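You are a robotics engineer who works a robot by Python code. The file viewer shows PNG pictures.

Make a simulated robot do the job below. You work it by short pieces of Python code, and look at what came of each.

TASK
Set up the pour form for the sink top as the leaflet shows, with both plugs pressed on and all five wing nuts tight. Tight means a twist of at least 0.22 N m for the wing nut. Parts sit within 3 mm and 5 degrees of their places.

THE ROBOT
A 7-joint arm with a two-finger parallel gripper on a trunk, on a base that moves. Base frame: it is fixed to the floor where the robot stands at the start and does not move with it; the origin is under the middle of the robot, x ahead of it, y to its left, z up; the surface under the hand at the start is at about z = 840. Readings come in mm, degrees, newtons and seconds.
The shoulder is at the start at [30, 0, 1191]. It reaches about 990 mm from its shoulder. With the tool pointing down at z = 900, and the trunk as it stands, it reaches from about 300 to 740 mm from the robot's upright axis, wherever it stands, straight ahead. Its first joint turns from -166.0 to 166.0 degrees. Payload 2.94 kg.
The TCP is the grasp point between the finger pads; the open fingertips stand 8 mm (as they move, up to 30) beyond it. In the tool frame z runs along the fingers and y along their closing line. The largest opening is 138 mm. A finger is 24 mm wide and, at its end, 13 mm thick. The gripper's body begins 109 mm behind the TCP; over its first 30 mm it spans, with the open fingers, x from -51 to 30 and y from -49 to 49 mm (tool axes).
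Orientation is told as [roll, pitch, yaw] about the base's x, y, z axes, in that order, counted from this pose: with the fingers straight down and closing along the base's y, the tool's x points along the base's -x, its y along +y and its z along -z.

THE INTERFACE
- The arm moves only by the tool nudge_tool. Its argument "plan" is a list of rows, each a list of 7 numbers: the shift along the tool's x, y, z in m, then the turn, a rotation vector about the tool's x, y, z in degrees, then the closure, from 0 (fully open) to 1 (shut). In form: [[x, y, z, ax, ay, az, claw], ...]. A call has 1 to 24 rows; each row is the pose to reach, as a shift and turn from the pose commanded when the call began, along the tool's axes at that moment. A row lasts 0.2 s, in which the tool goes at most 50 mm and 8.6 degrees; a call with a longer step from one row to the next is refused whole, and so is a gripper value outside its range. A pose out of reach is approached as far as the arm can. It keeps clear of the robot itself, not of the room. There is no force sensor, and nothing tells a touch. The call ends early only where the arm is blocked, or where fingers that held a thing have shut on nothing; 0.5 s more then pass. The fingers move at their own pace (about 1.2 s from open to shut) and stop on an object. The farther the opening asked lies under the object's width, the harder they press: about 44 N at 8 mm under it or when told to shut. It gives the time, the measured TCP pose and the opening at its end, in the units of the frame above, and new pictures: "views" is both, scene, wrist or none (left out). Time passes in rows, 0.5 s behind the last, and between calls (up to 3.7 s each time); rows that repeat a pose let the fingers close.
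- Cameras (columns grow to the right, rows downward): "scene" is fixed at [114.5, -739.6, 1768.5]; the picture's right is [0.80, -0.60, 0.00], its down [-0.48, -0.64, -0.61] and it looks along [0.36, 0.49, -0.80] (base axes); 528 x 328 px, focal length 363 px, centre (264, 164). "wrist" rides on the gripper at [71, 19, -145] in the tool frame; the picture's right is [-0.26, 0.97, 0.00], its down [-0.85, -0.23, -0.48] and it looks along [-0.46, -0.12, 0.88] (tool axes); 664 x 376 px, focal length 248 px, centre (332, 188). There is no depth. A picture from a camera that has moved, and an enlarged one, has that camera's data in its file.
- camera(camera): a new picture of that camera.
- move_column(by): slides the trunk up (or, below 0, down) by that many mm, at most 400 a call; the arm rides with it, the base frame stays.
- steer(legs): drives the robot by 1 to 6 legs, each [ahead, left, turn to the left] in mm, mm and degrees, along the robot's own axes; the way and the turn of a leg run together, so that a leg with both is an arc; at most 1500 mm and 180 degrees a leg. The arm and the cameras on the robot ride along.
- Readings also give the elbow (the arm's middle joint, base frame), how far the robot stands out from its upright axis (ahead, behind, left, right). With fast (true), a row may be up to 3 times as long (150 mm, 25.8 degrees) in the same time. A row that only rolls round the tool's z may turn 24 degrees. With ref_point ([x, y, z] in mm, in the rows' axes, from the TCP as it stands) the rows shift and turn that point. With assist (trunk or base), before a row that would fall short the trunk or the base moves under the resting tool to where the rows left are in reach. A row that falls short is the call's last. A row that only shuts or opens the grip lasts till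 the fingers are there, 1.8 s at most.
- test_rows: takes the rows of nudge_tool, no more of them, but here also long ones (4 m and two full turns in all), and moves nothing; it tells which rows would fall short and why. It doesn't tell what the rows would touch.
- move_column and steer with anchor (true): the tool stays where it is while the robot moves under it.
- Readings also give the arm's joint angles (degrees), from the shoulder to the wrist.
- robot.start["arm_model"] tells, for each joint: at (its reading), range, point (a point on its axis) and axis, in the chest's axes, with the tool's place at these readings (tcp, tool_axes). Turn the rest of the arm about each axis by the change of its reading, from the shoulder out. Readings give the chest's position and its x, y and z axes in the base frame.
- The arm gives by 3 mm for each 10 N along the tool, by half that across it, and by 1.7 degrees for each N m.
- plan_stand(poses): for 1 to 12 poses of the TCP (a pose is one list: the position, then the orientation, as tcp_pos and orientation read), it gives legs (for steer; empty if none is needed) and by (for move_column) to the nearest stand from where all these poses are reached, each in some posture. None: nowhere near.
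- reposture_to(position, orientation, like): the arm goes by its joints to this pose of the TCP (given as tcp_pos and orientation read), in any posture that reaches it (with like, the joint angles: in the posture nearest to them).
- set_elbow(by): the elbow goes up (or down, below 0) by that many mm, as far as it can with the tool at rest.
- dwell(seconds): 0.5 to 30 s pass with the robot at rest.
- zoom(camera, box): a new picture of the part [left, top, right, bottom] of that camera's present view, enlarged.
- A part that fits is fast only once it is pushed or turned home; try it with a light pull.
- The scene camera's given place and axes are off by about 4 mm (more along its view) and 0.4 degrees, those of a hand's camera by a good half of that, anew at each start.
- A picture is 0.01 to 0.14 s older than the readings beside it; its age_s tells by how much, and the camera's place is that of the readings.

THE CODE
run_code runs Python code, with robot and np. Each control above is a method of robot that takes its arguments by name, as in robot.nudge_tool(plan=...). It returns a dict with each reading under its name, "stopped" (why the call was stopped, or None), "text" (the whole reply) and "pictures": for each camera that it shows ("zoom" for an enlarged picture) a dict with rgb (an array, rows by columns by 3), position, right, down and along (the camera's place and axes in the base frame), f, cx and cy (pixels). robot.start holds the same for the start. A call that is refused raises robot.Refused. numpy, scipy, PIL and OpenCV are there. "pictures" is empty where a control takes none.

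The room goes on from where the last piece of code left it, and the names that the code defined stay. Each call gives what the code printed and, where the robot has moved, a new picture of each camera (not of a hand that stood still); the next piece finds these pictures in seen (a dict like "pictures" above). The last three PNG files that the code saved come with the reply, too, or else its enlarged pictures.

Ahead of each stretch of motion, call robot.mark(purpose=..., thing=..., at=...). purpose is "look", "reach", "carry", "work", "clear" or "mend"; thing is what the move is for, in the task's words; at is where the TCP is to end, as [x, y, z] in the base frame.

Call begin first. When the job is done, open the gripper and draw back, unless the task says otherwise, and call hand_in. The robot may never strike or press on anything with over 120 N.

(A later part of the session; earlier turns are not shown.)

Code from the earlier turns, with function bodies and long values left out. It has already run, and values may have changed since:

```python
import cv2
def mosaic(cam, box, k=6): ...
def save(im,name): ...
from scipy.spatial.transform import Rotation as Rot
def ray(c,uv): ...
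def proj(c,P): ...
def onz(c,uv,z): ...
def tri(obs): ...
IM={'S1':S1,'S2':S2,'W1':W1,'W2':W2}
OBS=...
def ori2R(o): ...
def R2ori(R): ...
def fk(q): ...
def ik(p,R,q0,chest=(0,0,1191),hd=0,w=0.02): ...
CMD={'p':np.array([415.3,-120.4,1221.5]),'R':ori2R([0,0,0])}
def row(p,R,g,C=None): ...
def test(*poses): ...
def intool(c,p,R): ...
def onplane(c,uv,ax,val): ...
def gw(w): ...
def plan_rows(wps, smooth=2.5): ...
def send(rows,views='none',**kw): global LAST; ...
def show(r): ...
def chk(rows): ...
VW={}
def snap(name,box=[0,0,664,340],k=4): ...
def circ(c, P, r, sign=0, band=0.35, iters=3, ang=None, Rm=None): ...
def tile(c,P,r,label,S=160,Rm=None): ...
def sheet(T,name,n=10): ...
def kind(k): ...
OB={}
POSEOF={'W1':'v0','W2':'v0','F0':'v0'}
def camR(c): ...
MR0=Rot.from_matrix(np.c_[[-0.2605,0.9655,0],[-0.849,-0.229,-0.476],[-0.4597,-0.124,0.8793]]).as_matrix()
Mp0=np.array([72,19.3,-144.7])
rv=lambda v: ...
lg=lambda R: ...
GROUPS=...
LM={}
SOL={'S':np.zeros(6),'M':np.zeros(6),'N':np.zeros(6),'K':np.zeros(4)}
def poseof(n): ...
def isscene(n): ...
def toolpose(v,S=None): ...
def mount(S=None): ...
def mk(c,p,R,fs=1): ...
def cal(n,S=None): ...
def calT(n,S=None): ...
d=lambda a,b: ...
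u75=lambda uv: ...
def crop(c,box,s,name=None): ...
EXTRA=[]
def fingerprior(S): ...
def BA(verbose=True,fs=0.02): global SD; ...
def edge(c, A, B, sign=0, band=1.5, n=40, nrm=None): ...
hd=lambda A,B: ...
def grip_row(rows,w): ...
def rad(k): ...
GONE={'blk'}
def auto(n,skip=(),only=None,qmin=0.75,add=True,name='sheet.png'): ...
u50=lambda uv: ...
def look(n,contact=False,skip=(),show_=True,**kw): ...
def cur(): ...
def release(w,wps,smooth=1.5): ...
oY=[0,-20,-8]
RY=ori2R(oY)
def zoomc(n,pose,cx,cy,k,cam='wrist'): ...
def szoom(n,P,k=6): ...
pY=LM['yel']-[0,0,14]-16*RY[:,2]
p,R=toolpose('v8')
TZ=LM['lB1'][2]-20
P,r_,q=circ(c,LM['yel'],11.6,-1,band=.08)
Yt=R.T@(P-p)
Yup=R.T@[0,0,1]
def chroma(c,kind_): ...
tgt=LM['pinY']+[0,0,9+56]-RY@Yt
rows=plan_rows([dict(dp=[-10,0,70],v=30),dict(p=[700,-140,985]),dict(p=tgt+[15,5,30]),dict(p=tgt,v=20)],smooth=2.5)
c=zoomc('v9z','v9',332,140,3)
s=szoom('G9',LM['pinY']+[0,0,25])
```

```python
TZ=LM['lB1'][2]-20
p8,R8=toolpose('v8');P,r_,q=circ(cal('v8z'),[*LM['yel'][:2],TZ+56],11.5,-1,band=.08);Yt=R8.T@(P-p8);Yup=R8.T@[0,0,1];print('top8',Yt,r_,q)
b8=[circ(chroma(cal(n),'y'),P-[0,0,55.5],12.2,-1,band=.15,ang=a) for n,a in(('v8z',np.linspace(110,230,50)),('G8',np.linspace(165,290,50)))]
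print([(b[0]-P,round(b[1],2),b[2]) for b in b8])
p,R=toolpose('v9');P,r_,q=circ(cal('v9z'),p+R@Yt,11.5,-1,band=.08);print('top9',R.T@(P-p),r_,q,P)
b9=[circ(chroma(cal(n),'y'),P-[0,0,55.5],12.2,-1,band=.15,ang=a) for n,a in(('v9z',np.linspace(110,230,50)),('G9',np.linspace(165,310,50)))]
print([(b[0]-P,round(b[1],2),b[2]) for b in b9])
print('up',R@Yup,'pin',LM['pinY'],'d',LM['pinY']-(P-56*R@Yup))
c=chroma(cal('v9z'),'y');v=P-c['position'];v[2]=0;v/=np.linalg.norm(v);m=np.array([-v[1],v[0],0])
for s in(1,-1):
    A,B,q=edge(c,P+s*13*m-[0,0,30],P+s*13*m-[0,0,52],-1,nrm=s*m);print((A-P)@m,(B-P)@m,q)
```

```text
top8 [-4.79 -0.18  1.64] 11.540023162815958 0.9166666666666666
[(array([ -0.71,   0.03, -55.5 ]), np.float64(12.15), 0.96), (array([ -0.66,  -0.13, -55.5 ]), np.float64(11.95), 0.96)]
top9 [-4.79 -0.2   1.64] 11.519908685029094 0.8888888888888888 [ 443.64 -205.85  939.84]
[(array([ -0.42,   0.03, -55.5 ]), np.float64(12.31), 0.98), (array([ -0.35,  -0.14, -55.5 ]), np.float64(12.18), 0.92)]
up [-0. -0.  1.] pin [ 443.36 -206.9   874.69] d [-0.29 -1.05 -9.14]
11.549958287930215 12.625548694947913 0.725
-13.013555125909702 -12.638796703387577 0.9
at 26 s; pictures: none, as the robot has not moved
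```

```python
xy=CMD['p'][:2]+[-0.1,-0.9];z0=CMD['p'][2]
robot.mark(purpose='carry',thing='yellow plug',at=[*xy,z0-16])
r=send(plan_rows([dict(p=[*xy,z0-5],v=6),dict(p=[*xy,z0-16],v=5)],smooth=1))
c=look('v10',True,show_=False);c=zoomc('v10z','v10',332,140,3)
p,R=toolpose('v10');P,r_,q=circ(c,p+R@Yt,11.5,-1,band=.08);print('top',R.T@(P-p),r_,q,P,LM['pinY'])
print(circ(chroma(c,'y'),P-[0,0,55.5],12.2,-1,band=.15,ang=np.linspace(110,230,50)));save(c,'c.png')
```

```text
t 27.0 tcp [438.8, -206.5, 924.3] [-0.1, -20.0, -8.1] err [0.52 0.36 0.77] [-0.09  0.01 -0.13] grip 26.0 q [35.2, 28.9, 4.4, 128.3, 51.8, 7.1, -74.2] chest [-1.1, 0.4, 1190.9] base [-2.1, 2.1, 0.1]
stFL [-0.39 -0.68]; stFR [-0.91  1.31]; stC [-0.01  0.29]; pinT [-0.29  0.11]; scr1 [-0.15 -0.57]; scr3 [-0.37  0.97]; sA2 [-0.28 -0.52]; lB1 [-0.61 -0.21]; 
rms 0.4 outliers []
S [ 0.18  4.8  -0.27 -0.17  0.11  0.1 ] +- [0.74 0.7  1.05 0.04 0.04 0.03]
M [ 0.01  1.61 -1.29  0.15  0.14  0.19] +- [0.28 0.19 0.71 0.04 0.05 0.04]
v10 [-0.15  0.41  0.44 -0.09  0.01 -0.05] +- [0.2  0.18 0.18 0.05 0.06 0.04]
tool [ 438.65 -206.09  924.74] [ -0.19 -20.    -8.12] minus cmd [0.36 0.76 1.21] [-0.18  0.02 -0.18]
top [-4.85 -0.2   1.66] 11.54481005376536 0.9305555555555556 [ 443.69 -207.02  924.84] [ 443.38 -206.99  874.59]
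(array([ 442.66, -206.62,  869.34]), np.float64(12.155314160153353), 0.9)
at 27 s; pictures: scene, wrist, sheet.png, c.png
```

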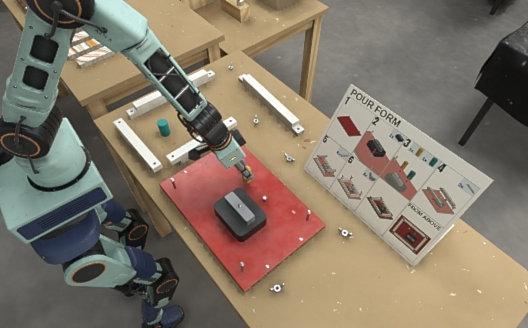

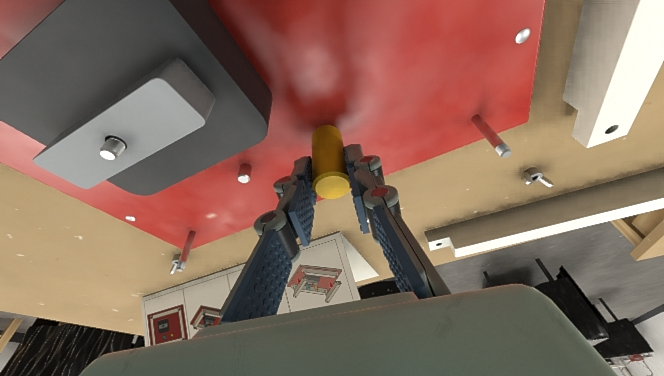

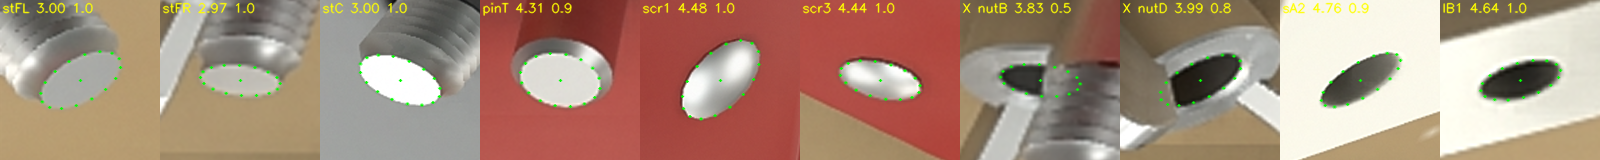

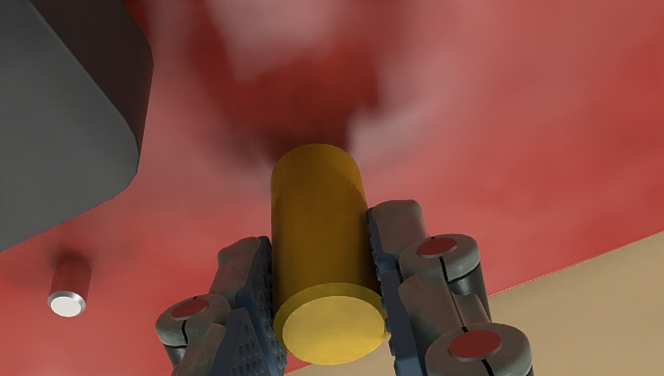

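```python
fw=np.array([np.cos(np.radians(-8)),np.sin(np.radians(-8))])
robot.mark(purpose='work',thing='yellow plug',at=[*xy,913.4])
r=send(plan_rows([dict(p=[*xy,914],v=6),dict(p=[*(xy+1.2*fw),904.5],v=4)],smooth=1))
c=look('v11',True,show_=False);c=zoomc('v11z','v11',332,140,3)
p,R=toolpose('v11');P,r_,q=circ(c,p+R@Yt,11.5,-1,band=.08);print('top',R.T@(P-p),r_,q,P,LM['pinY'])
print(circ(chroma(c,'y'),P-[0,0,55.5],12.2,-1,band=.15,ang=np.linspace(110,230,50)));s=szoom('G11',LM['pinY']+[0,0,5])
save(np.vstack([c['rgb'],cv2.resize(s['rgb'],(664,412))]),'c.png')
```

```text
t 28.1 tcp [438.4, -206.9, 915.2] [-0.2, -20.2, -8.2] err [-1.07  0.12 10.7 ] [-0.21 -0.17 -0.27] grip 26.0 q [38.8, 31.1, 8.4, 128.0, 52.6, 4.5, -76.0] chest [-1.5, 1.7, 1190.7] base [-2.2, 2.1, 0.1]
stFL [ 1.5  -0.09]; stC [ 0.15 -2.26]; pinT [ 0.71 -1.81]; scr1 [ 0.74 -0.07]; scr3 [ 0.51 -3.12]; sA2 [1.65 0.42]; lB1 [ 2.73 -0.93]; 
rms 0.42 outliers []
S [ 0.23  4.79  0.   -0.18  0.11  0.1 ] +- [0.73 0.68 1.04 0.04 0.04 0.03]
M [ 0.01  1.6  -1.31  0.15  0.14  0.19] +- [0.28 0.18 0.7  0.04 0.05 0.04]
v11 [ 0.15  0.72 -0.98  0.03  0.03  0.06] +- [0.18 0.17 0.17 0.05 0.05 0.04]
tool [ 438.55 -206.18  914.22] [ -0.18 -20.16  -8.14] minus cmd [-0.92  0.84  9.72] [-0.19 -0.14 -0.21]
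top [-4.93 -0.21  1.69] 11.568279027025916 0.9305555555555556 [ 443.68 -207.14  914.33] [ 443.36 -207.08  874.78]
(array([ 444.13, -207.1 ,  858.83]), np.float64(13.313167128773069), 0.84)
at 28 s; pictures: scene, wrist, sheet.png, c.png
```

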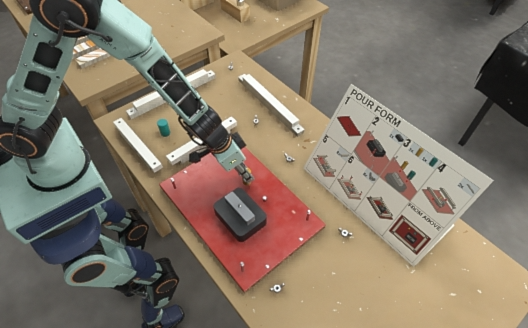

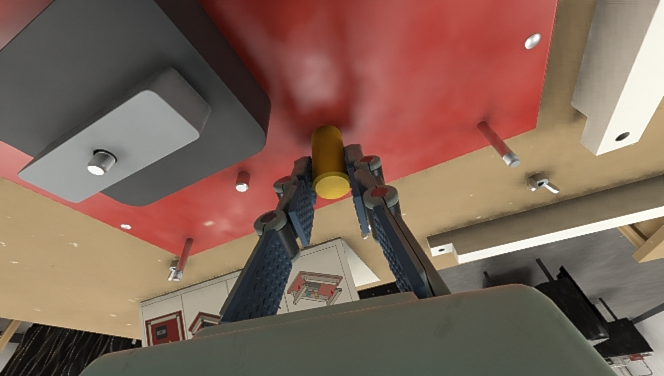

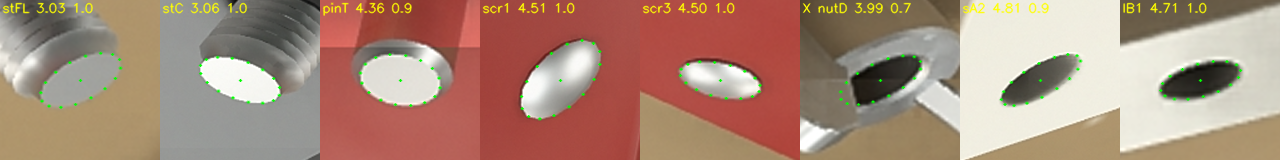

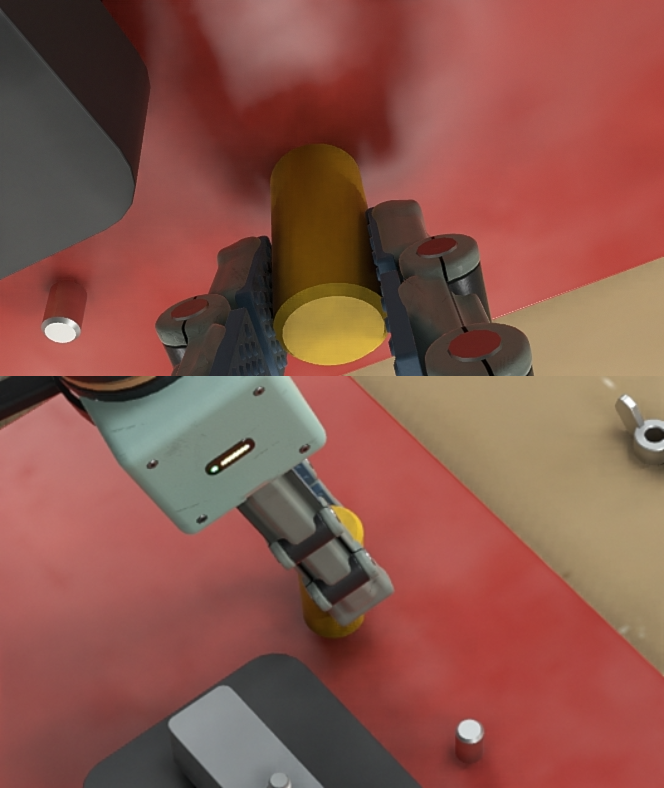

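```python
robot.mark(purpose='work',thing='yellow plug',at=[*xy,916])
r=send(plan_rows([dict(p=[*xy,916.2],v=6)],smooth=1))
c=look('v12',True,show_=False);c=zoomc('v12z','v12',332,140,3)
p,R=toolpose('v12');P,r_,q=circ(c,p+R@Yt,11.5,-1,band=.08);print('top',R.T@(P-p),r_,q,P,LM['pinY'],toolpose('v11')[0])
for k in('bFL','bFR','bNR'):print(tri([(cal(n),uv) for n,uv in OBS[k]]))
```

```text
t 28.8 tcp [438.6, -207.0, 915.3] [0.0, -19.9, -8.2] err [ 0.32 -0.14 -0.9 ] [ 0.01  0.1  -0.2 ] grip 26.0 q [38.4, 30.6, 7.9, 128.3, 52.2, 5.0, -75.6] chest [0.8, 0.6, 1190.0] base [-2.0, 2.1, 0.1]
stFL [1.55 0.17]; stFR [ 0.91 -2.09]; stC [ 0.2  -1.99]; pinT [ 0.57 -1.39]; scr1 [0.67 0.26]; scr3 [ 0.29 -1.81]; sA2 [1.77 1.04]; lB1 [ 2.37 -0.39]; 
rms 0.43 outliers [('v6read', [-0.3, -3.1, 1.1, 0.3, -0.2, -0.4])]
S [ 0.27  4.8   0.22 -0.18  0.12  0.11] +- [0.73 0.67 1.03 0.04 0.04 0.03]
M [ 0.03  1.61 -1.34  0.16  0.13  0.18] +- [0.28 0.18 0.69 0.04 0.05 0.04]
v12 [ 0.14  0.64 -0.89 -0.07 -0.    0.  ] +- [0.16 0.16 0.16 0.04 0.05 0.04]
tool [ 438.74 -206.36  914.41] [ -0.08 -19.91  -8.17] minus cmd [ 0.45  0.5  -1.79] [-0.06  0.1  -0.2 ]
top [-4.96 -0.23  1.7 ] 11.539816164499673 0.9305555555555556 [ 443.89 -207.33  914.5 ] [ 443.34 -207.15  874.98] [ 438.55 -206.24  914.37]
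(array([515.92, -38.81, 856.51]), np.float64(0.115631179040367))
(array([ 537.87, -456.31,  857.8 ]), np.float64(0.05086373623829686))
(array([ 251.08, -471.77,  857.89]), np.float64(0.38072265061183275))
at 29 s; pictures: scene, wrist, sheet.png
```

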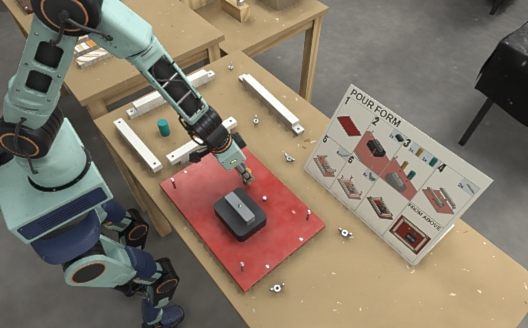

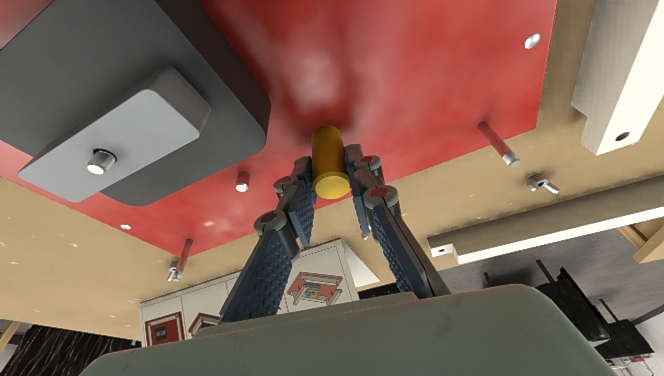

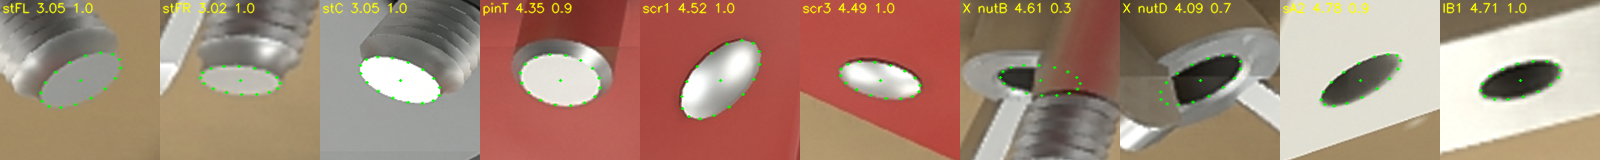

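```python
def BA(verbose=True,fs=0.02):
    from scipy.sparse import lil_matrix
    from scipy.optimize._numdiff import approx_derivative,group_columns
    for v in VW:SOL.setdefault(v,np.zeros(6))
    for (k,n),(uv,s) in OB.items():
        if k not in LM:LM[k]=onz(cal(n),uv,kind(k)[2])
    names=list(SOL)+['L'+k for k in LM];vals=[SOL[k] for k in SOL]+[LM[k] for k in LM]
    off=np.r_[0,np.cumsum([len(v) for v in vals])];sl={n:slice(off[i],off[i+1]) for i,n in enumerate(names)};x0=np.concatenate(vals)
    ims=sorted({n for k,n in OB})
    def blocks(x):
        S={n:x[sl[n]] for n in names};B=[];C={n:cal(n,S) for n in ims};TP={v:toolpose(v,S) for v in VW}
        for (k,n),(uv,s) in OB.items():
            P=S['L'+k];dep=['L'+k,'K']+(['S'] if isscene(n) else ['M',poseof(n)])
            B.append(((proj(C[n],P)-uv)/s,dep,(k,n)))
        B.append((S['S']/[5,5,5,.4,.4,.4],['S'],'S'));B.append((S['M']/[2.5,2.5,2.5,.25,.25,.25],['M'],'M'));B.append((S['N']/[1,1,1,.2,.2,.2],['N'],'N'));B.append((S['K']/fs,['K'],'K'))
        NR=rv(S['N'][3:])@MR0
        for v,c in VW.items():
            p,R=TP[v];w=c.get('w',1)
            B.append((w*S[v]/[.7,.7,.7,.1,.1,.1],[v],v+'read'))
            if 'cR0' not in c:c['cR0']=camR(c)
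            B.append((w*np.r_[(p+R@(Mp0+S['N'][:3])-c['position'])/.8,lg(R@NR@c['cR0'].T)/.15],[v,'N'],v+'cam'))
            if not c.get('contact'):B.append((w*np.r_[(p-c['cp'])/1.0,lg(R@c['cR'].T)/.4],[v],v+'cmd'))
        for g in GROUPS:
            g=[k for k in g if k in LM]
            if len(g)>1:
                z=np.array([S['L'+k][2] for k in g]);B.append(((z-z.mean())/.08,['L'+k for k in g],g[0]+'grp'))
        for k in LM:B.append(((S['L'+k]-LM[k])/100,['L'+k],k+'p'))
        for e in EXTRA:B.append(e(S))
        return B
    B=blocks(x0);J=lil_matrix((sum(len(b[0]) for b in B),len(x0)),dtype=int);i=0
    for r_,dep,_ in B:
        for d in dep:J[i:i+len(r_),sl[d]]=1
        i+=len(r_)
    F=lambda x:np.concatenate([b[0] for b in blocks(x)]);grp=group_columns(J);x=x0.copy()
    for it in range(8):
        f=F(x);Jm=approx_derivative(F,x,method='2-point',abs_step=1e-4,sparsity=(J,grp),f0=f).toarray()
        w=1/np.sqrt(1+(f/3)**2) if it>1 else np.ones_like(f)
        Hh=(Jm*w[:,None]).T@Jm;dx=-np.linalg.solve(Hh,Jm.T@(w*f));x+=dx
        if it>2 and np.abs(dx).max()<0.005:break
    sd=np.sqrt(np.diag(np.linalg.inv(Hh)))
    global SD;SD={n:sd[sl[n]] for n in names}
    for k in list(SOL):SOL[k]=x[sl[k]].copy()
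    for k in LM:LM[k]=x[sl['L'+k]].copy()
    B=blocks(x);print('rms',np.sqrt(np.mean(F(x)**2)).round(2),'outliers',[(b[2],b[0].round(1).tolist()) for b in B if np.abs(b[0]).max()>3])
    for k in (list(SOL) if verbose else ['M']+list(SOL)[-1:]):print(k,SOL[k],'+-',SD[k])
    if verbose:
        for k in LM:print(k,LM[k],'+-',SD['L'+k])
VW['v12']['w']=0.1;GONE|={'pinY','locL','locR'};BA(False)
robot.mark(purpose='clear',thing='yellow plug',at=list(CMD['p']+[-8,0,45]))
r=send(release(64,[dict(dp=[-8,0,45],v=35)]))
pT=LM['teal']+[0,0,1]
rows=plan_rows([dict(p=[400,-100,972],o=[0,-12,-3]),dict(p=pT+[5,-20,68],o=[0,0,3]),dict(p=pT+[0,0,44],v=25)],smooth=2.5)
print(chk(np.vstack([rows,np.r_[pT,0,0,3,.5]])))
robot.mark(purpose='reach',thing='teal plug',at=list(pT))
r=send(rows)
c=look('v13',skip=['teal'])
c=zoomc('v13z','v13',332,150,4);print(circ(c,LM['teal'],15.6,-1,band=.08),LM['teal']);save(c,'c.png')
```

```text
rms 0.34 outliers []
M [ 0.19  1.55 -1.14  0.15  0.14  0.16] +- [0.31 0.19 0.76 0.04 0.05 0.04]
v12 [ 0.12  0.86 -0.95 -0.08 -0.02 -0.  ] +- [0.26 0.24 0.23 0.04 0.05 0.04]
t 30.5 tcp [431.3, -206.4, 962.5] [0.1, -19.9, -8.2] err [1.02 0.46 1.3 ] [ 0.11  0.09 -0.17] grip 63.7 q [26.1, 22.7, -6.6, 129.3, 47.7, 14.2, -68.7] chest [1.4, -0.1, 1190.8] base [-2.1, 2.1, 0.1]
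(13, 'every row is in reach')
t 33.4 tcp [343.4, 134.2, 941.0] [-0.3, 0.0, 3.0] err [ 0.26 -0.61  0.58] [-0.3  -0.02  0.  ] grip 63.7 q [-44.3, 22.6, -23.0, 133.7, 19.0, 26.7, 2.6] chest [1.4, -0.0, 1190.8] base [-2.1, 2.1, 0.1]
stFL [ 0.64 -1.41]; pinT [-0.04 -1.71]; scr1 [ 0.32 -0.97]; scr2 [ 0.16 -0.47]; sA1 [ 0.06 -0.7 ]; sA2 [ 0.96 -1.08]; sB2 [-0.09 -0.5 ]; lA1 [0.54 0.1 ]; 
rms 0.34 outliers []
M [ 0.15  1.52 -1.24  0.15  0.15  0.15] +- [0.3  0.18 0.74 0.04 0.04 0.04]
v13 [-0.23  0.29 -0.6  -0.01  0.01  0.09] +- [0.29 0.26 0.25 0.04 0.05 0.04]
tool [343.17 134.49 940.4 ] [-0.31  0.01  3.09] minus cmd [ 0.04 -0.32 -0.02] [-0.31 -0.01  0.09]
(array([343.22, 134.81, 895.53]), np.float64(15.483411690816066), 0.8194444444444444) [343.09 134.78 895.53]
at 33 s; pictures: scene, wrist, sheet.png, v.png, c.png
```

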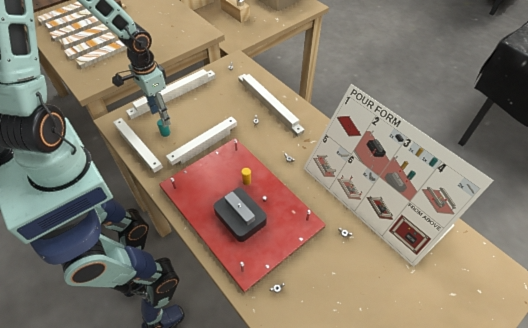

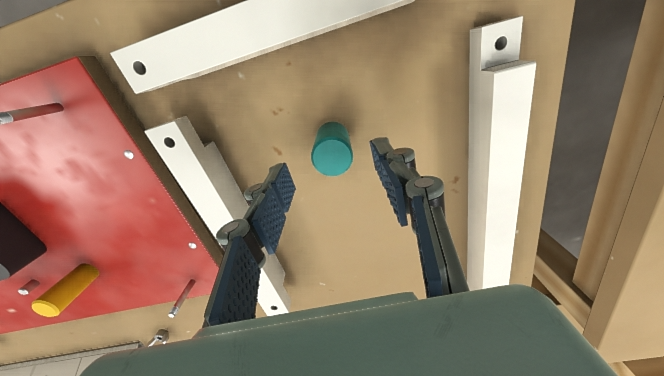

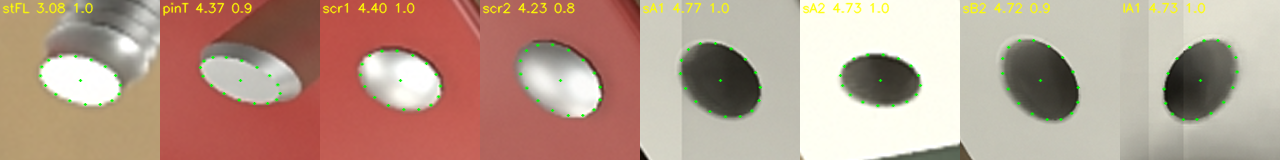

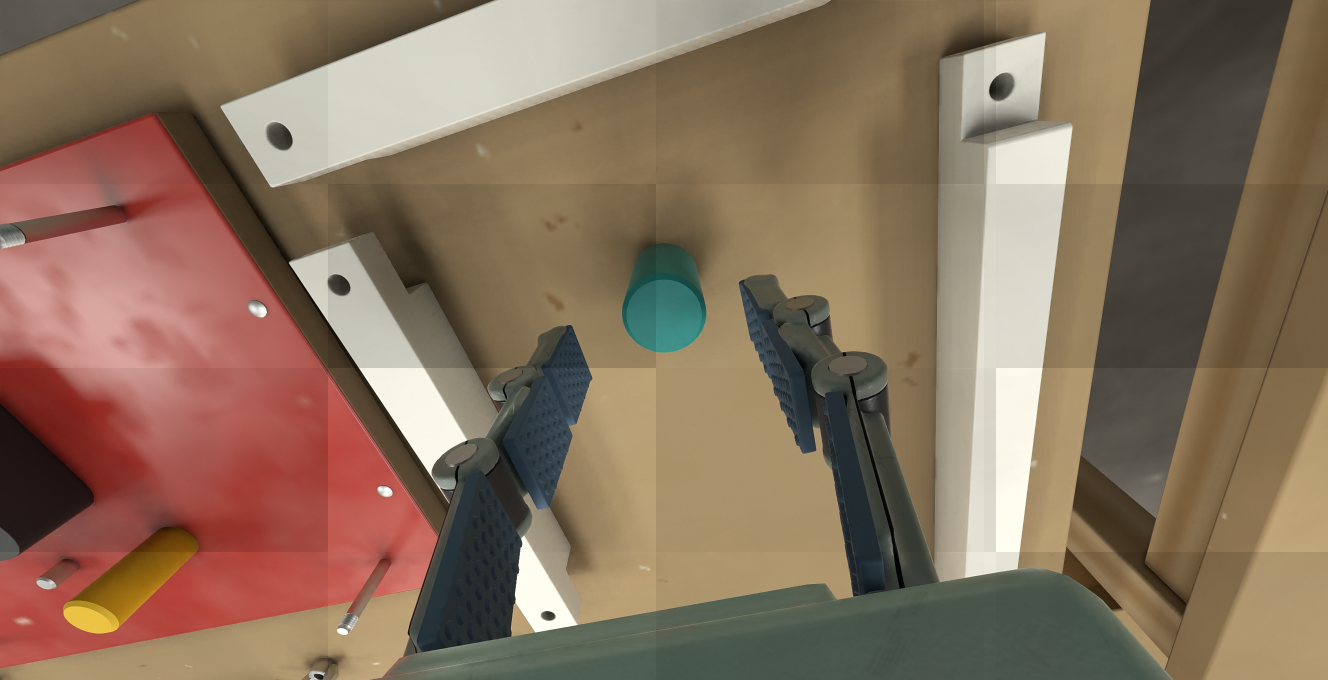

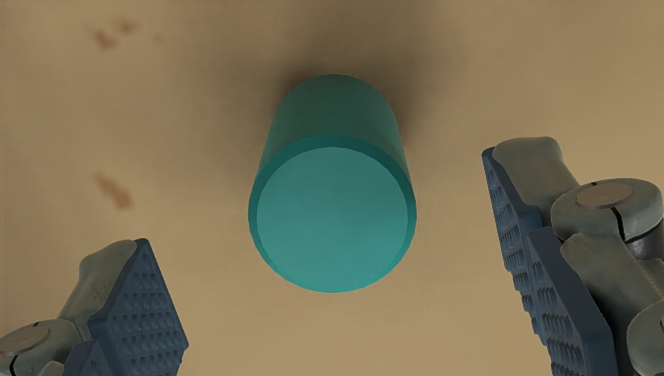

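```python
pT=np.array([343.2,135.0,897])
robot.mark(purpose='reach',thing='teal plug',at=list(pT))
r=send(grip_row(plan_rows([dict(p=pT,v=17)],smooth=2),24));GONE.add('teal')
if 31<r['grip_width']<36:
    c=look('v14',True,show_=False);c=zoomc('v14z','v14',332,165,4);TZ=LM['lB1'][2]-20
    p,R=toolpose('v14');P,r_,q=circ(c,[343.2,134.8,TZ+56],15.5,-1,band=.08);Tt=R.T@(P-p);Tup=R.T@[0,0,1];print(P,r_,q,Tt)
    tgt=LM['pinT']+[0,0,8+56]-CMD['R']@Tt;print(tgt)
    rows=plan_rows([dict(dp=[0,0,60],v=30),dict(p=[370,30,1003]),dict(p=[tgt[0],tgt[1],1003]),dict(p=tgt,v=22)],smooth=2.2)
    print(chk(rows))
    robot.mark(purpose='carry',thing='teal plug',at=list(tgt-[0,0,14]))
    r=send(rows)
    c=look('v15',True,show_=False);c=zoomc('v15z','v15',332,155,3.5);s=szoom('G15',LM['pinT']+[0,0,25])
    save(np.vstack([c['rgb'],cv2.resize(s['rgb'],(664,412))]),'c.png')
    p,R=toolpose('v15');P,r_,q=circ(c,p+R@Tt,15.5,-1,band=.08);print('top',R.T@(P-p),r_,q,P,'d',LM['pinT']-(P-56*R@Tup))
```

```text
t 35.5 tcp [343.5, 134.2, 897.2] [-0.2, -0.1, 3.3] err [ 0.3 -0.8  0.2] [-0.19 -0.11  0.3 ] grip 34.2 q [-38.7, 29.4, -16.8, 133.7, 24.2, 19.7, -2.2] chest [1.4, -0.1, 1190.8] base [-2.1, 2.1, 0.1]
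scr1 [ 1.01 -0.13]; scr2 [ 1.15 -0.06]; sA1 [ 0.9  -0.41]; sB2 [ 1.   -0.45]; lA1 [ 0.2  -0.74]; 
rms 0.36 outliers []
M [ 0.19  1.6  -1.07  0.15  0.16  0.17] +- [0.29 0.18 0.73 0.03 0.04 0.04]
v14 [-0.44  0.57  0.07 -0.05  0.09 -0.14] +- [0.26 0.27 0.24 0.06 0.07 0.04]
tool [343.06 134.77 897.27] [-0.24 -0.    3.16] minus cmd [-0.14 -0.23  0.27] [-0.24 -0.02  0.16]
[343.47 134.48 895.13] 15.499792666908792 0.75 [-0.39 -0.3   2.14]
[ 447.49 -291.45  940.71]
(17, 'every row is in reach')
t 39.2 tcp [448.1, -291.8, 941.1] [-0.3, 0.0, 3.3] err [ 0.61 -0.35  0.39] [-0.3  -0.02  0.3 ] grip 34.2 q [13.5, 42.0, -28.6, 100.0, 26.7, 44.8, -58.4] chest [1.4, -0.2, 1190.8] base [-2.1, 2.1, 0.1]
stFL [ 0.25 -0.53]; stFR [ 1.12 -1.28]; stC [ 0.42 -1.26]; scr3 [ 0.98 -1.43]; scr4 [ 0.46 -1.87]; nutA [ 1.02 -1.46]; 
rms 0.37 outliers []
M [ 0.2   1.62 -0.82  0.15  0.16  0.16] +- [0.28 0.17 0.7  0.03 0.04 0.04]
v15 [-0.28  0.85 -0.39  0.02  0.06 -0.11] +- [0.27 0.24 0.21 0.04 0.06 0.03]
tool [ 447.82 -290.95  940.71] [-0.28  0.06  3.19] minus cmd [ 0.32  0.5  -0.  ] [-0.28  0.04  0.19]
top [-0.24 -0.22  2.14] 15.478556858934422 0.7638888888888888 [ 448.07 -291.17  938.57] d [ 0.03 -0.66 -8.34]
at 39 s; pictures: scene, wrist, sheet.png, c.png
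```

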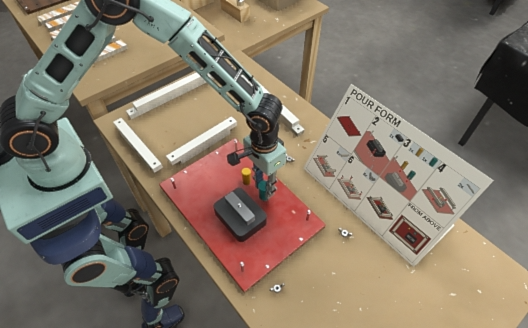

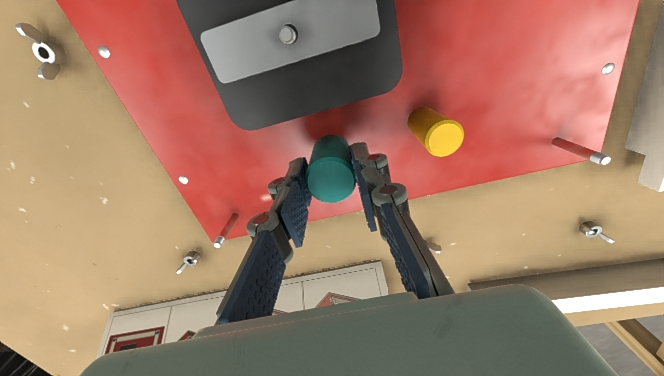

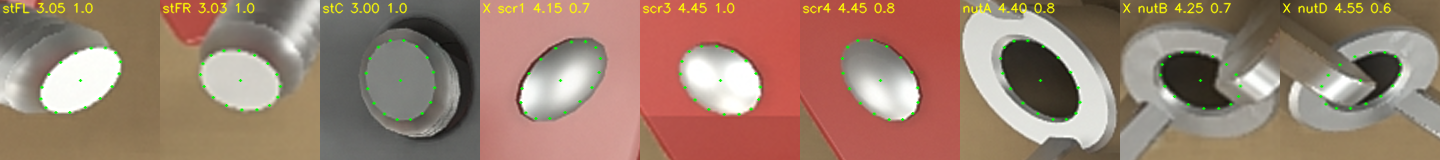

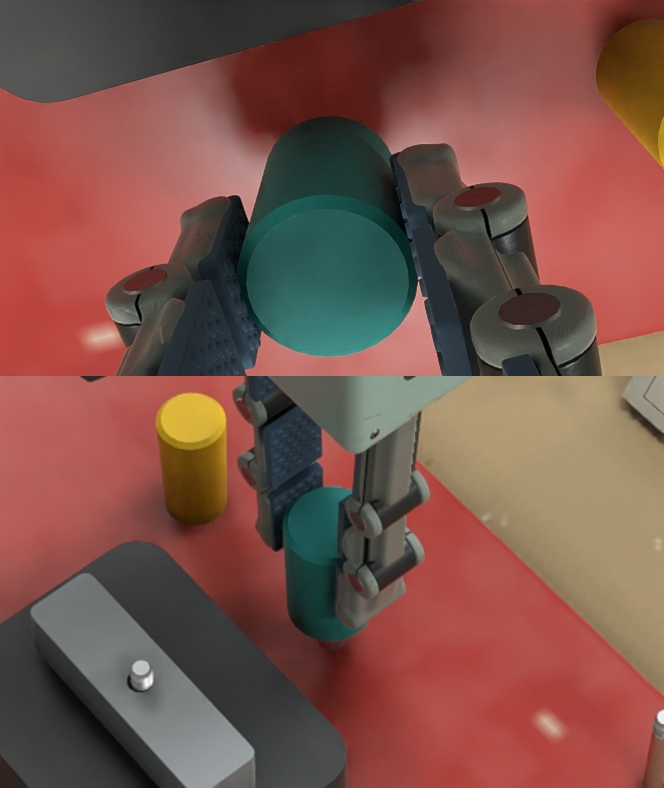

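```python
GONE.add('pinT')
xy=CMD['p'][:2]+[0,-0.6]
robot.mark(purpose='carry',thing='teal plug',at=[*xy,925])
r=send(plan_rows([dict(p=[*xy,936],v=6),dict(p=[*xy,925],v=5)],smooth=1))
if r['tcp_pos'][2]-925<3.5:
    robot.mark(purpose='work',thing='teal plug',at=[*xy,915.8])
    r=send(plan_rows([dict(p=[*xy,916],v=6),dict(p=[*xy,905.5],v=4)],smooth=1))
    c=look('v16',True,show_=False);c=zoomc('v16z','v16',332,155,3.5)
    p,R=toolpose('v16');P,r_,q=circ(c,p+R@Tt,15.5,-1,band=.08);print('top',R.T@(P-p),r_,q,P,'above pin top',P-LM['pinT'])
    if (P-LM['pinT'])[2]<40.3:
        r=send(plan_rows([dict(p=[*xy,p[2]+2.2],v=6)],smooth=1))
        c=look('v17',True,show_=False);VW['v17']['w']=.1;c=zoomc('v17z','v17',332,155,3.5)
        p,R=toolpose('v17');P,r_,q=circ(c,p+R@Tt,15.5,-1,band=.08);print('top',R.T@(P-p),r_,q,P,'above pin top',P-LM['pinT'])
    s=szoom('G17',LM['pinT']+[0,0,5]);save(np.vstack([c['rgb'],cv2.resize(s['rgb'],(664,412))]),'c.png')
```

```text
t 40.3 tcp [447.6, -292.1, 927.1] [-0.3, 0.1, 3.1] err [ 0.11 -0.05  2.1 ] [-0.3   0.08  0.1 ] grip 34.2 q [14.3, 43.5, -27.7, 99.9, 27.4, 43.4, -58.9] chest [1.1, 0.1, 1190.9] base [-2.1, 2.1, 0.1]
t 41.7 tcp [448.5, -291.9, 916.9] [-0.3, 0.0, 3.1] err [ 1.01  0.15 11.4 ] [-0.3  -0.02  0.1 ] grip 34.2 q [14.9, 44.8, -26.9, 99.6, 27.9, 42.3, -59.2] chest [-1.4, 1.9, 1192.2] base [-2.1, 2.1, 0.1]
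stFL [1.21 0.49]; stFR [ 1.17 -0.8 ]; stC [ 0.61 -0.33]; scr3 [ 0.8  -0.83]; nutA [ 0.39 -0.86]; 
rms 0.38 outliers []
M [ 0.27  1.62 -0.69  0.15  0.16  0.16] +- [0.27 0.17 0.68 0.03 0.04 0.04]
v16 [-0.6   0.27 -0.58 -0.01 -0.    0.02] +- [0.25 0.22 0.2  0.04 0.06 0.03]
tool [ 447.9  -291.63  916.32] [-0.31 -0.    3.12] minus cmd [ 0.41  0.42 10.82] [-0.31 -0.02  0.12]
top [-0.12 -0.17  2.14] 15.46707771162583 0.8055555555555556 [ 448.04 -291.8   914.18] above pin top [-0.02  0.02 40.02]
t 42.7 tcp [448.5, -291.9, 916.9] [-0.3, 0.0, 3.1] err [ 1.01  0.15 -1.62] [-0.3  -0.02  0.1 ] grip 34.2 q [14.8, 44.3, -26.8, 100.1, 27.7, 42.1, -59.1] chest [0.5, -0.8, 1191.2] base [-2.1, 2.1, 0.1]
stFL [1.03 0.43]; stFR [ 1.09 -0.86]; stC [ 0.47 -0.33]; scr3 [ 0.73 -0.83]; nutA [ 0.44 -0.83]; 
rms 0.38 outliers []
M [ 0.31  1.62 -0.6   0.14  0.16  0.15] +- [0.26 0.17 0.66 0.03 0.04 0.04]
v17 [-0.48  0.28 -0.55  0.01  0.04  0.01] +- [0.23 0.21 0.19 0.04 0.05 0.03]
tool [ 448.02 -291.62  916.35] [-0.29  0.04  3.11] minus cmd [ 0.53  0.43 -2.17] [-0.29  0.03  0.11]
top [-0.04 -0.14  2.14] 15.449133007427038 0.7361111111111112 [ 448.06 -291.78  914.21] above pin top [-0.02  0.02 40.11]
at 43 s; pictures: scene, wrist, sheet.png, c.png
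```

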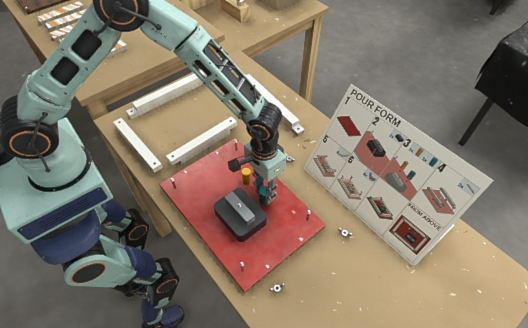

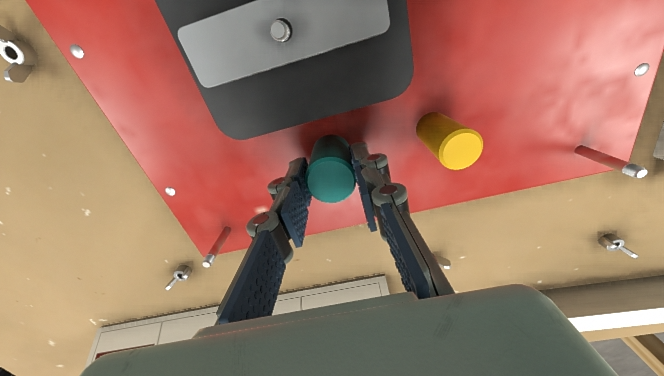

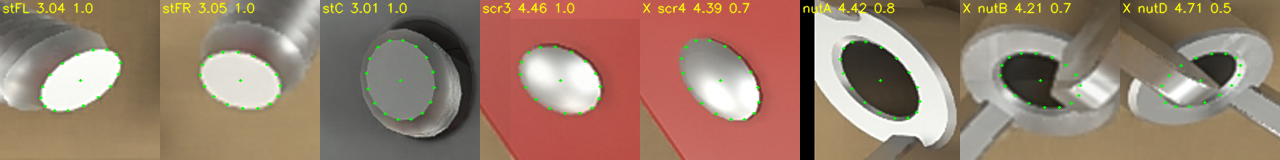

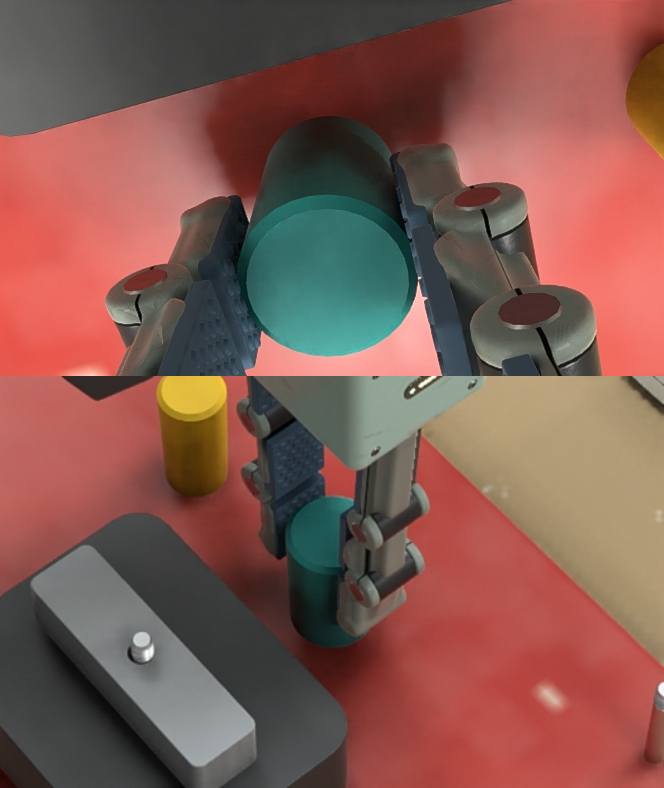

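```python
tz=lambda v:toolpose(v)[0][2]
print('rise block',tz('v6')-tz('v4'),'yellow',tz('v11')-tz('v8'),'teal',tz('v16')-tz('v14'))
for k in('stFL','stFR','stNL','stNR','stC','pinT','scr1','lA1','lA2','lB1','lB2','sA1','sA2','sB1','sB2','blk','yel','teal','nutA','nutB','nutC','nutD','nutE'):print(k,LM[k])
o=[]
for n in('G15','v16'):
    c=cal(n);P,r_,q=circ(c,LM['pinY']+[0,0,40],11.55,-1,band=.08);o.append((c,proj(c,P)));print(P,r_,q)
print(tri(o))
mid=lambda a,b:(LM[a]+LM[b])/2
for a,b in(('lA1','lA2'),('lB2','lB1'),('stFL','stFR'),('stNL','stNR'),('sA1','sA2'),('sB1','sB2'),('stNL','stFL'),('stNR','stFR')):print(a,b,mid(a,b),hd(LM[a],LM[b]))
```

```text
rise block 18.779029611651367 yellow 19.101055664112664 teal 19.01277829108733
stFL [488.65 -84.4  907.05]
stFR [ 506.88 -413.7   907.06]
stNL [259.19 -96.99 907.04]
stNR [ 277.35 -426.32  907.06]
stC [ 360.28 -296.63  931.07]
pinT [ 448.08 -291.8   874.1 ]
scr1 [432.07 -55.5  858.6 ]
lA1 [290.45 281.79 858.68]
lA2 [620.04 292.89 858.68]
lB1 [ 708.9  -132.9   858.68]
lB2 [711.86 196.98 858.68]
sA1 [306.13  -1.53 878.74]
sA2 [535.2   17.14 878.78]
sB1 [231.49 235.55 878.75]
sB2 [248.33   6.37 878.73]
blk [514.95 140.92 902.78]
yel [ 796.9  -110.12  894.79]
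teal [343.11 134.85 894.89]
nutA [ 322.58 -512.87  849.76]
nutB [ 566.93 -504.15  849.76]
nutC [ 608.3  -208.79  849.76]
nutD [620.3  -10.51 849.76]
nutE [711.74 288.27 849.75]
[ 443.82 -207.04  914.09] 11.796422985090544 0.7777777777777778
[ 443.8  -206.93  914.09] 11.753746946876113 0.6805555555555556
(array([ 444.06, -206.68,  913.51]), np.float64(0.01605364154877659))
lA1 lA2 [455.24 287.34 858.68] 1.9299125226023455
lB2 lB1 [710.38  32.04 858.68] -90.51399080842472
stFL stFR [ 497.76 -249.05  907.06] -86.83156044432617
stNL stNR [ 268.27 -261.66  907.05] -86.84329701861417
sA1 sA2 [420.67   7.81 878.76] 4.66029752079146
sB1 sB2 [239.91 120.96 878.74] -85.79555976530817
stNL stFL [373.92 -90.7  907.05] 3.140615784615522
stNR stFR [ 392.12 -420.01  907.06] 3.14747981582839
at 43 s; pictures: none, as the robot has not moved
```

```python
robot.mark(purpose='clear',thing='teal plug',at=list(CMD['p']+[0,0,50]))
r=send(release(58,[dict(dp=[0,0,50],v=35)]))
g=mid('lA1','lA2')+[0,0,25]
rows=plan_rows([dict(p=[449,-220,978]),dict(p=g+[0,-40,72],o=[0.2,0,1.9]),dict(p=g+[0,0,42],v=28)],smooth=2.5)
print(chk(np.vstack([rows,np.r_[g,0,0,2,.5]])))
robot.mark(purpose='reach',thing='first long rail',at=list(g))
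r=send(rows)
c=look('v18')
for k in('lA1','lA2'):
    s=szoom('Gt',LM[k]);P,r_,q=circ(s,LM[k],4.65,1);print(k,P-LM[k],r_,q)
```

```text
t 44.4 tcp [448.3, -293.8, 966.9] [-0.3, 0.0, 3.1] err [ 0.81 -1.75 -1.62] [-0.3  -0.02  0.1 ] grip 57.5 q [12.3, 39.5, -30.5, 99.3, 25.4, 48.1, -57.4] chest [0.1, -0.7, 1191.1] base [-2.1, 2.1, 0.1]
(18, 'every row is in reach')
t 48.3 tcp [454.1, 287.7, 925.6] [-0.1, -0.1, 2.1] err [-1.14  0.36 -0.08] [-0.3  -0.11  0.2 ] grip 57.5 q [-53.5, 43.6, -26.2, 99.1, 26.1, 43.5, 12.2] chest [-0.2, 0.4, 1190.2] base [-2.1, 2.1, 0.1]
nutD [0.28 0.17]; sA2 [-0.01  0.51]; 
rms 0.37 outliers []
M [ 0.29  1.66 -0.64  0.15  0.16  0.16] +- [0.27 0.16 0.67 0.03 0.04 0.04]
v18 [ 0.29 -0.05  0.16 -0.    0.06 -0.06] +- [0.37 0.41 0.38 0.07 0.07 0.07]
tool [454.39 287.65 925.76] [-0.1  -0.04  2.04] minus cmd [-0.85  0.31  0.08] [-0.3  -0.05  0.14]
lA1 [0.02 0.04 0.  ] 4.650712829799796 0.9861111111111112
lA2 [-0.04  0.01  0.  ] 4.607517607367653 1.0
at 48 s; pictures: scene, wrist, sheet.png, v.png
```

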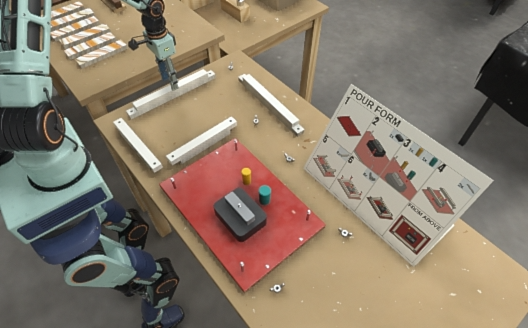

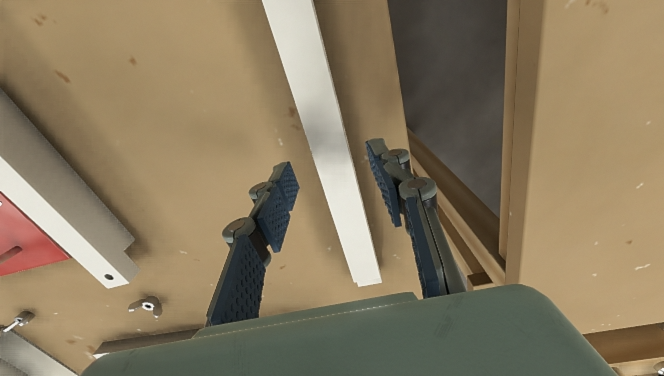

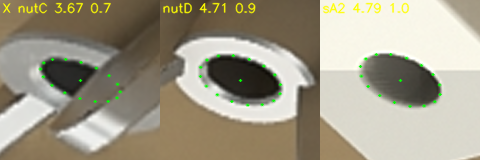

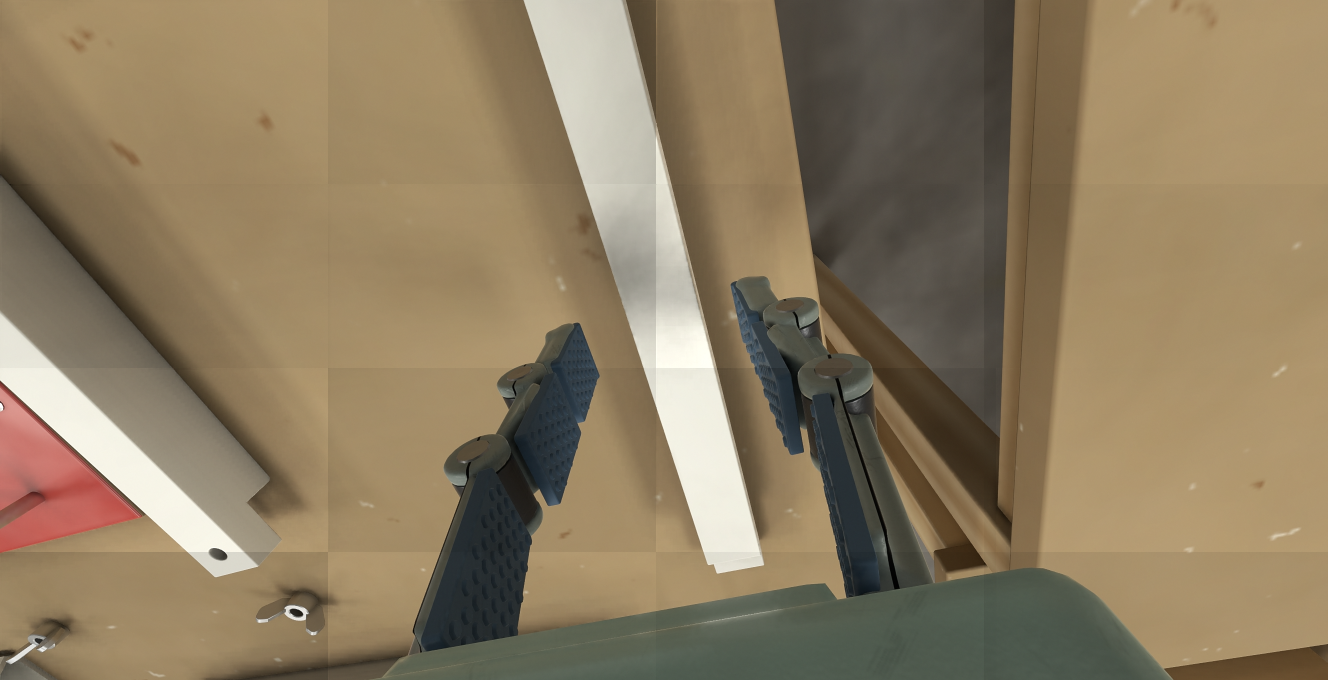

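```python
def shole(P,r=4.65,sign=1):
    s=szoom('Gt',P);best=None
    for d in [(0,0),(1.5,0),(-1.5,0),(0,1.5),(0,-1.5),(3,0),(-3,0),(0,3),(0,-3)]:
        Q,r_,q=circ(s,P+np.array([*d,0]),r,sign);sc=q-abs(r_-r)
        if best is None or sc>best[0]:best=(sc,Q,r_,q)
        if sc>.88:break
    _,Q,r_,q=best;return Q,r_,q,tile(s,Q,r_,f'{r_:.2f} {q:.1f}',S=240)
def rail_grasp(a,b,v,thing,zt=885):
    global HT
    g=mid(a,b);g[2]=zt;p,R=toolpose(list(VW)[-1]);g[:2]-=0.6*(p-CMD['p'])[:2]
    robot.mark(purpose='reach',thing=thing,at=list(g))
    r=send(grip_row(plan_rows([dict(p=g,v=17)],smooth=2),20));GONE.update((a,b))
    look(v,True,show_=False);p,R=toolpose(v);HT=[];ok=27<r['grip_width']<32 and not r['stopped']
    for k in(a,b):
        Q,r_,q,_=shole(LM[k]);print(k,'moved',Q-LM[k],round(r_,2),round(q,2))
        if q<.7:Q=LM[k]
        HT.append(R.T@(Q-p))
    print('holes in tool',HT);return ok
def rail_target(sa,sb,zh,HT,o0):
    # tool pose that puts holes HT[0],HT[1] over studs sa,sb with the hole tops at height zh
    A=np.r_[LM[sa][:2],zh];B=np.r_[LM[sb][:2],zh];R=ori2R(o0);d=R@(HT[1]-HT[0]);e=B-A;d/=np.linalg.norm(d);e/=np.linalg.norm(e)
    R=Rot.from_rotvec(np.cross(d,e)).as_matrix()@R;return (A+B)/2-R@(HT[0]+HT[1])/2,R2ori(R)
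def rail_hover(v,sa,sb,dz):
    c=look(v,True);p,R=toolpose(v);T=[];out=[]
    for h,s in zip(HT,(sa,sb)):
        P=p+R@h;Q,r_,q,t=shole(P);T.append(t);out.append((P,Q,q));print(s,'pred-stud',P-LM[s],'scene-stud',Q-LM[s],round(r_,2),round(q,2))
    m=(HT[0]+HT[1])/2-[0,0,dz];ct=calT(v);ex=(HT[0]-HT[1]);ex/=np.linalg.norm(ex);ex*=np.sign(ex[0])
    for n in(list(VW)[-2],v):
        ct=calT(n);A,B,q=edge(ct,m+85*ex+[0,-14.6,0],m+20*ex+[0,-14.6,0],-1,nrm=[0,-1,0]);A2,B2,q2=edge(ct,m-50*ex+[0,-14.6,0],m-110*ex+[0,-14.6,0],-1,nrm=[0,-1,0]);print(n,'edge',A[:2],B[:2],q,A2[:2],B2[:2],q2)
    sheet(T,'holes.png');return out
if rail_grasp('lA1','lA2','v19','first long rail'):
    tp,to=rail_target('stNL','stNR',907+8+20,HT,[0,0,-86.84]);print(tp,to)
    rows=plan_rows([dict(dp=[0,0,55],v=28),dict(p=[450,200,990],o=[0,0,-8]),dict(p=[400,-60,992],o=[0,0,-60]),dict(p=[tp[0]+5,tp[1]+10,988],o=to),dict(p=tp,v=16)],smooth=2.5)
    print(chk(rows))
    robot.mark(purpose='carry',thing='first long rail',at=list(tp-[0,0,57]))
    r=send(rows)
    out=rail_hover('v20','stNL','stNR',20)
```

```text
t 50.6 tcp [456.6, 286.7, 884.3] [-0.1, -0.1, 2.1] err [ 0.79 -0.53 -0.7 ] [-0.3  -0.11  0.2 ] grip 29.7 q [-51.4, 48.0, -23.5, 98.6, 27.9, 39.3, 10.8] chest [-0.2, 0.5, 1190.2] base [-2.1, 2.1, 0.1]
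sA2 [ 0.65 -0.02]; 
rms 0.37 outliers []
M [ 0.33  1.69 -0.57  0.15  0.16  0.17] +- [0.26 0.16 0.67 0.03 0.04 0.04]
v19 [-0.22 -0.17 -0.17 -0.   -0.   -0.04] +- [0.41 0.47 0.39 0.07 0.08 0.07]
tool [456.38 286.53 884.13] [-0.1  -0.1   2.06] minus cmd [ 0.56 -0.7  -0.87] [-0.3  -0.11  0.16]
lA1 moved [-0.05 -1.18  0.  ] 4.68 1.0
lA2 moved [-0.02 -1.11  0.  ] 4.57 1.0
holes in tool [array([166.08,   0.28,  25.29]), array([-163.83,   -0.5 ,   25.88])]
[ 268.34 -262.68  960.59] [ -0.    -0.1  -86.72]
(21, 'every row is in reach')
t 55.3 tcp [268.2, -262.9, 960.5] [0.4, -0.1, -86.7] err [-0.14 -0.22 -0.09] [ 0.02 -0.4   0.02] grip 29.7 q [1.7, 29.1, -52.8, 131.2, 40.3, 37.0, 2.0] chest [0.0, 0.2, 1190.2] base [-2.1, 2.1, 0.1]
stFR [ 0.78 -0.83]; stC [ 0.07 -0.33]; scr3 [ 0.35 -0.49]; 
rms 0.38 outliers []
M [ 0.41  1.74 -0.56  0.16  0.16  0.18] +- [0.25 0.15 0.67 0.03 0.04 0.03]
v20 [ 0.08 -0.11 -0.56  0.01  0.04 -0.  ] +- [0.3  0.32 0.41 0.07 0.07 0.04]
tool [ 268.28 -263.01  959.94] [  0.36  -0.09 -86.7 ] minus cmd [-0.06 -0.33 -0.65] [ 0.03 -0.36  0.02]
stNL pred-stud [ 0.16 -0.38 27.47] scene-stud [-0.2  -4.27 27.47] 4.57 0.28
stNR pred-stud [ 0.28 -0.33 27.4 ] scene-stud [ 0.61 -0.61 27.4 ] 4.7 1.0
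v19 edge [ 86.13 -14.62] [ 21.13 -14.84] 1.0 [-48.87 -15.05] [-108.87  -15.23] 1.0
v20 edge [ 86.13 -14.62] [ 21.13 -14.8 ] 1.0 [-48.87 -15.  ] [-108.87  -14.89] 1.0
at 55 s; pictures: scene, wrist, sheet.png, v.png, holes.png
```

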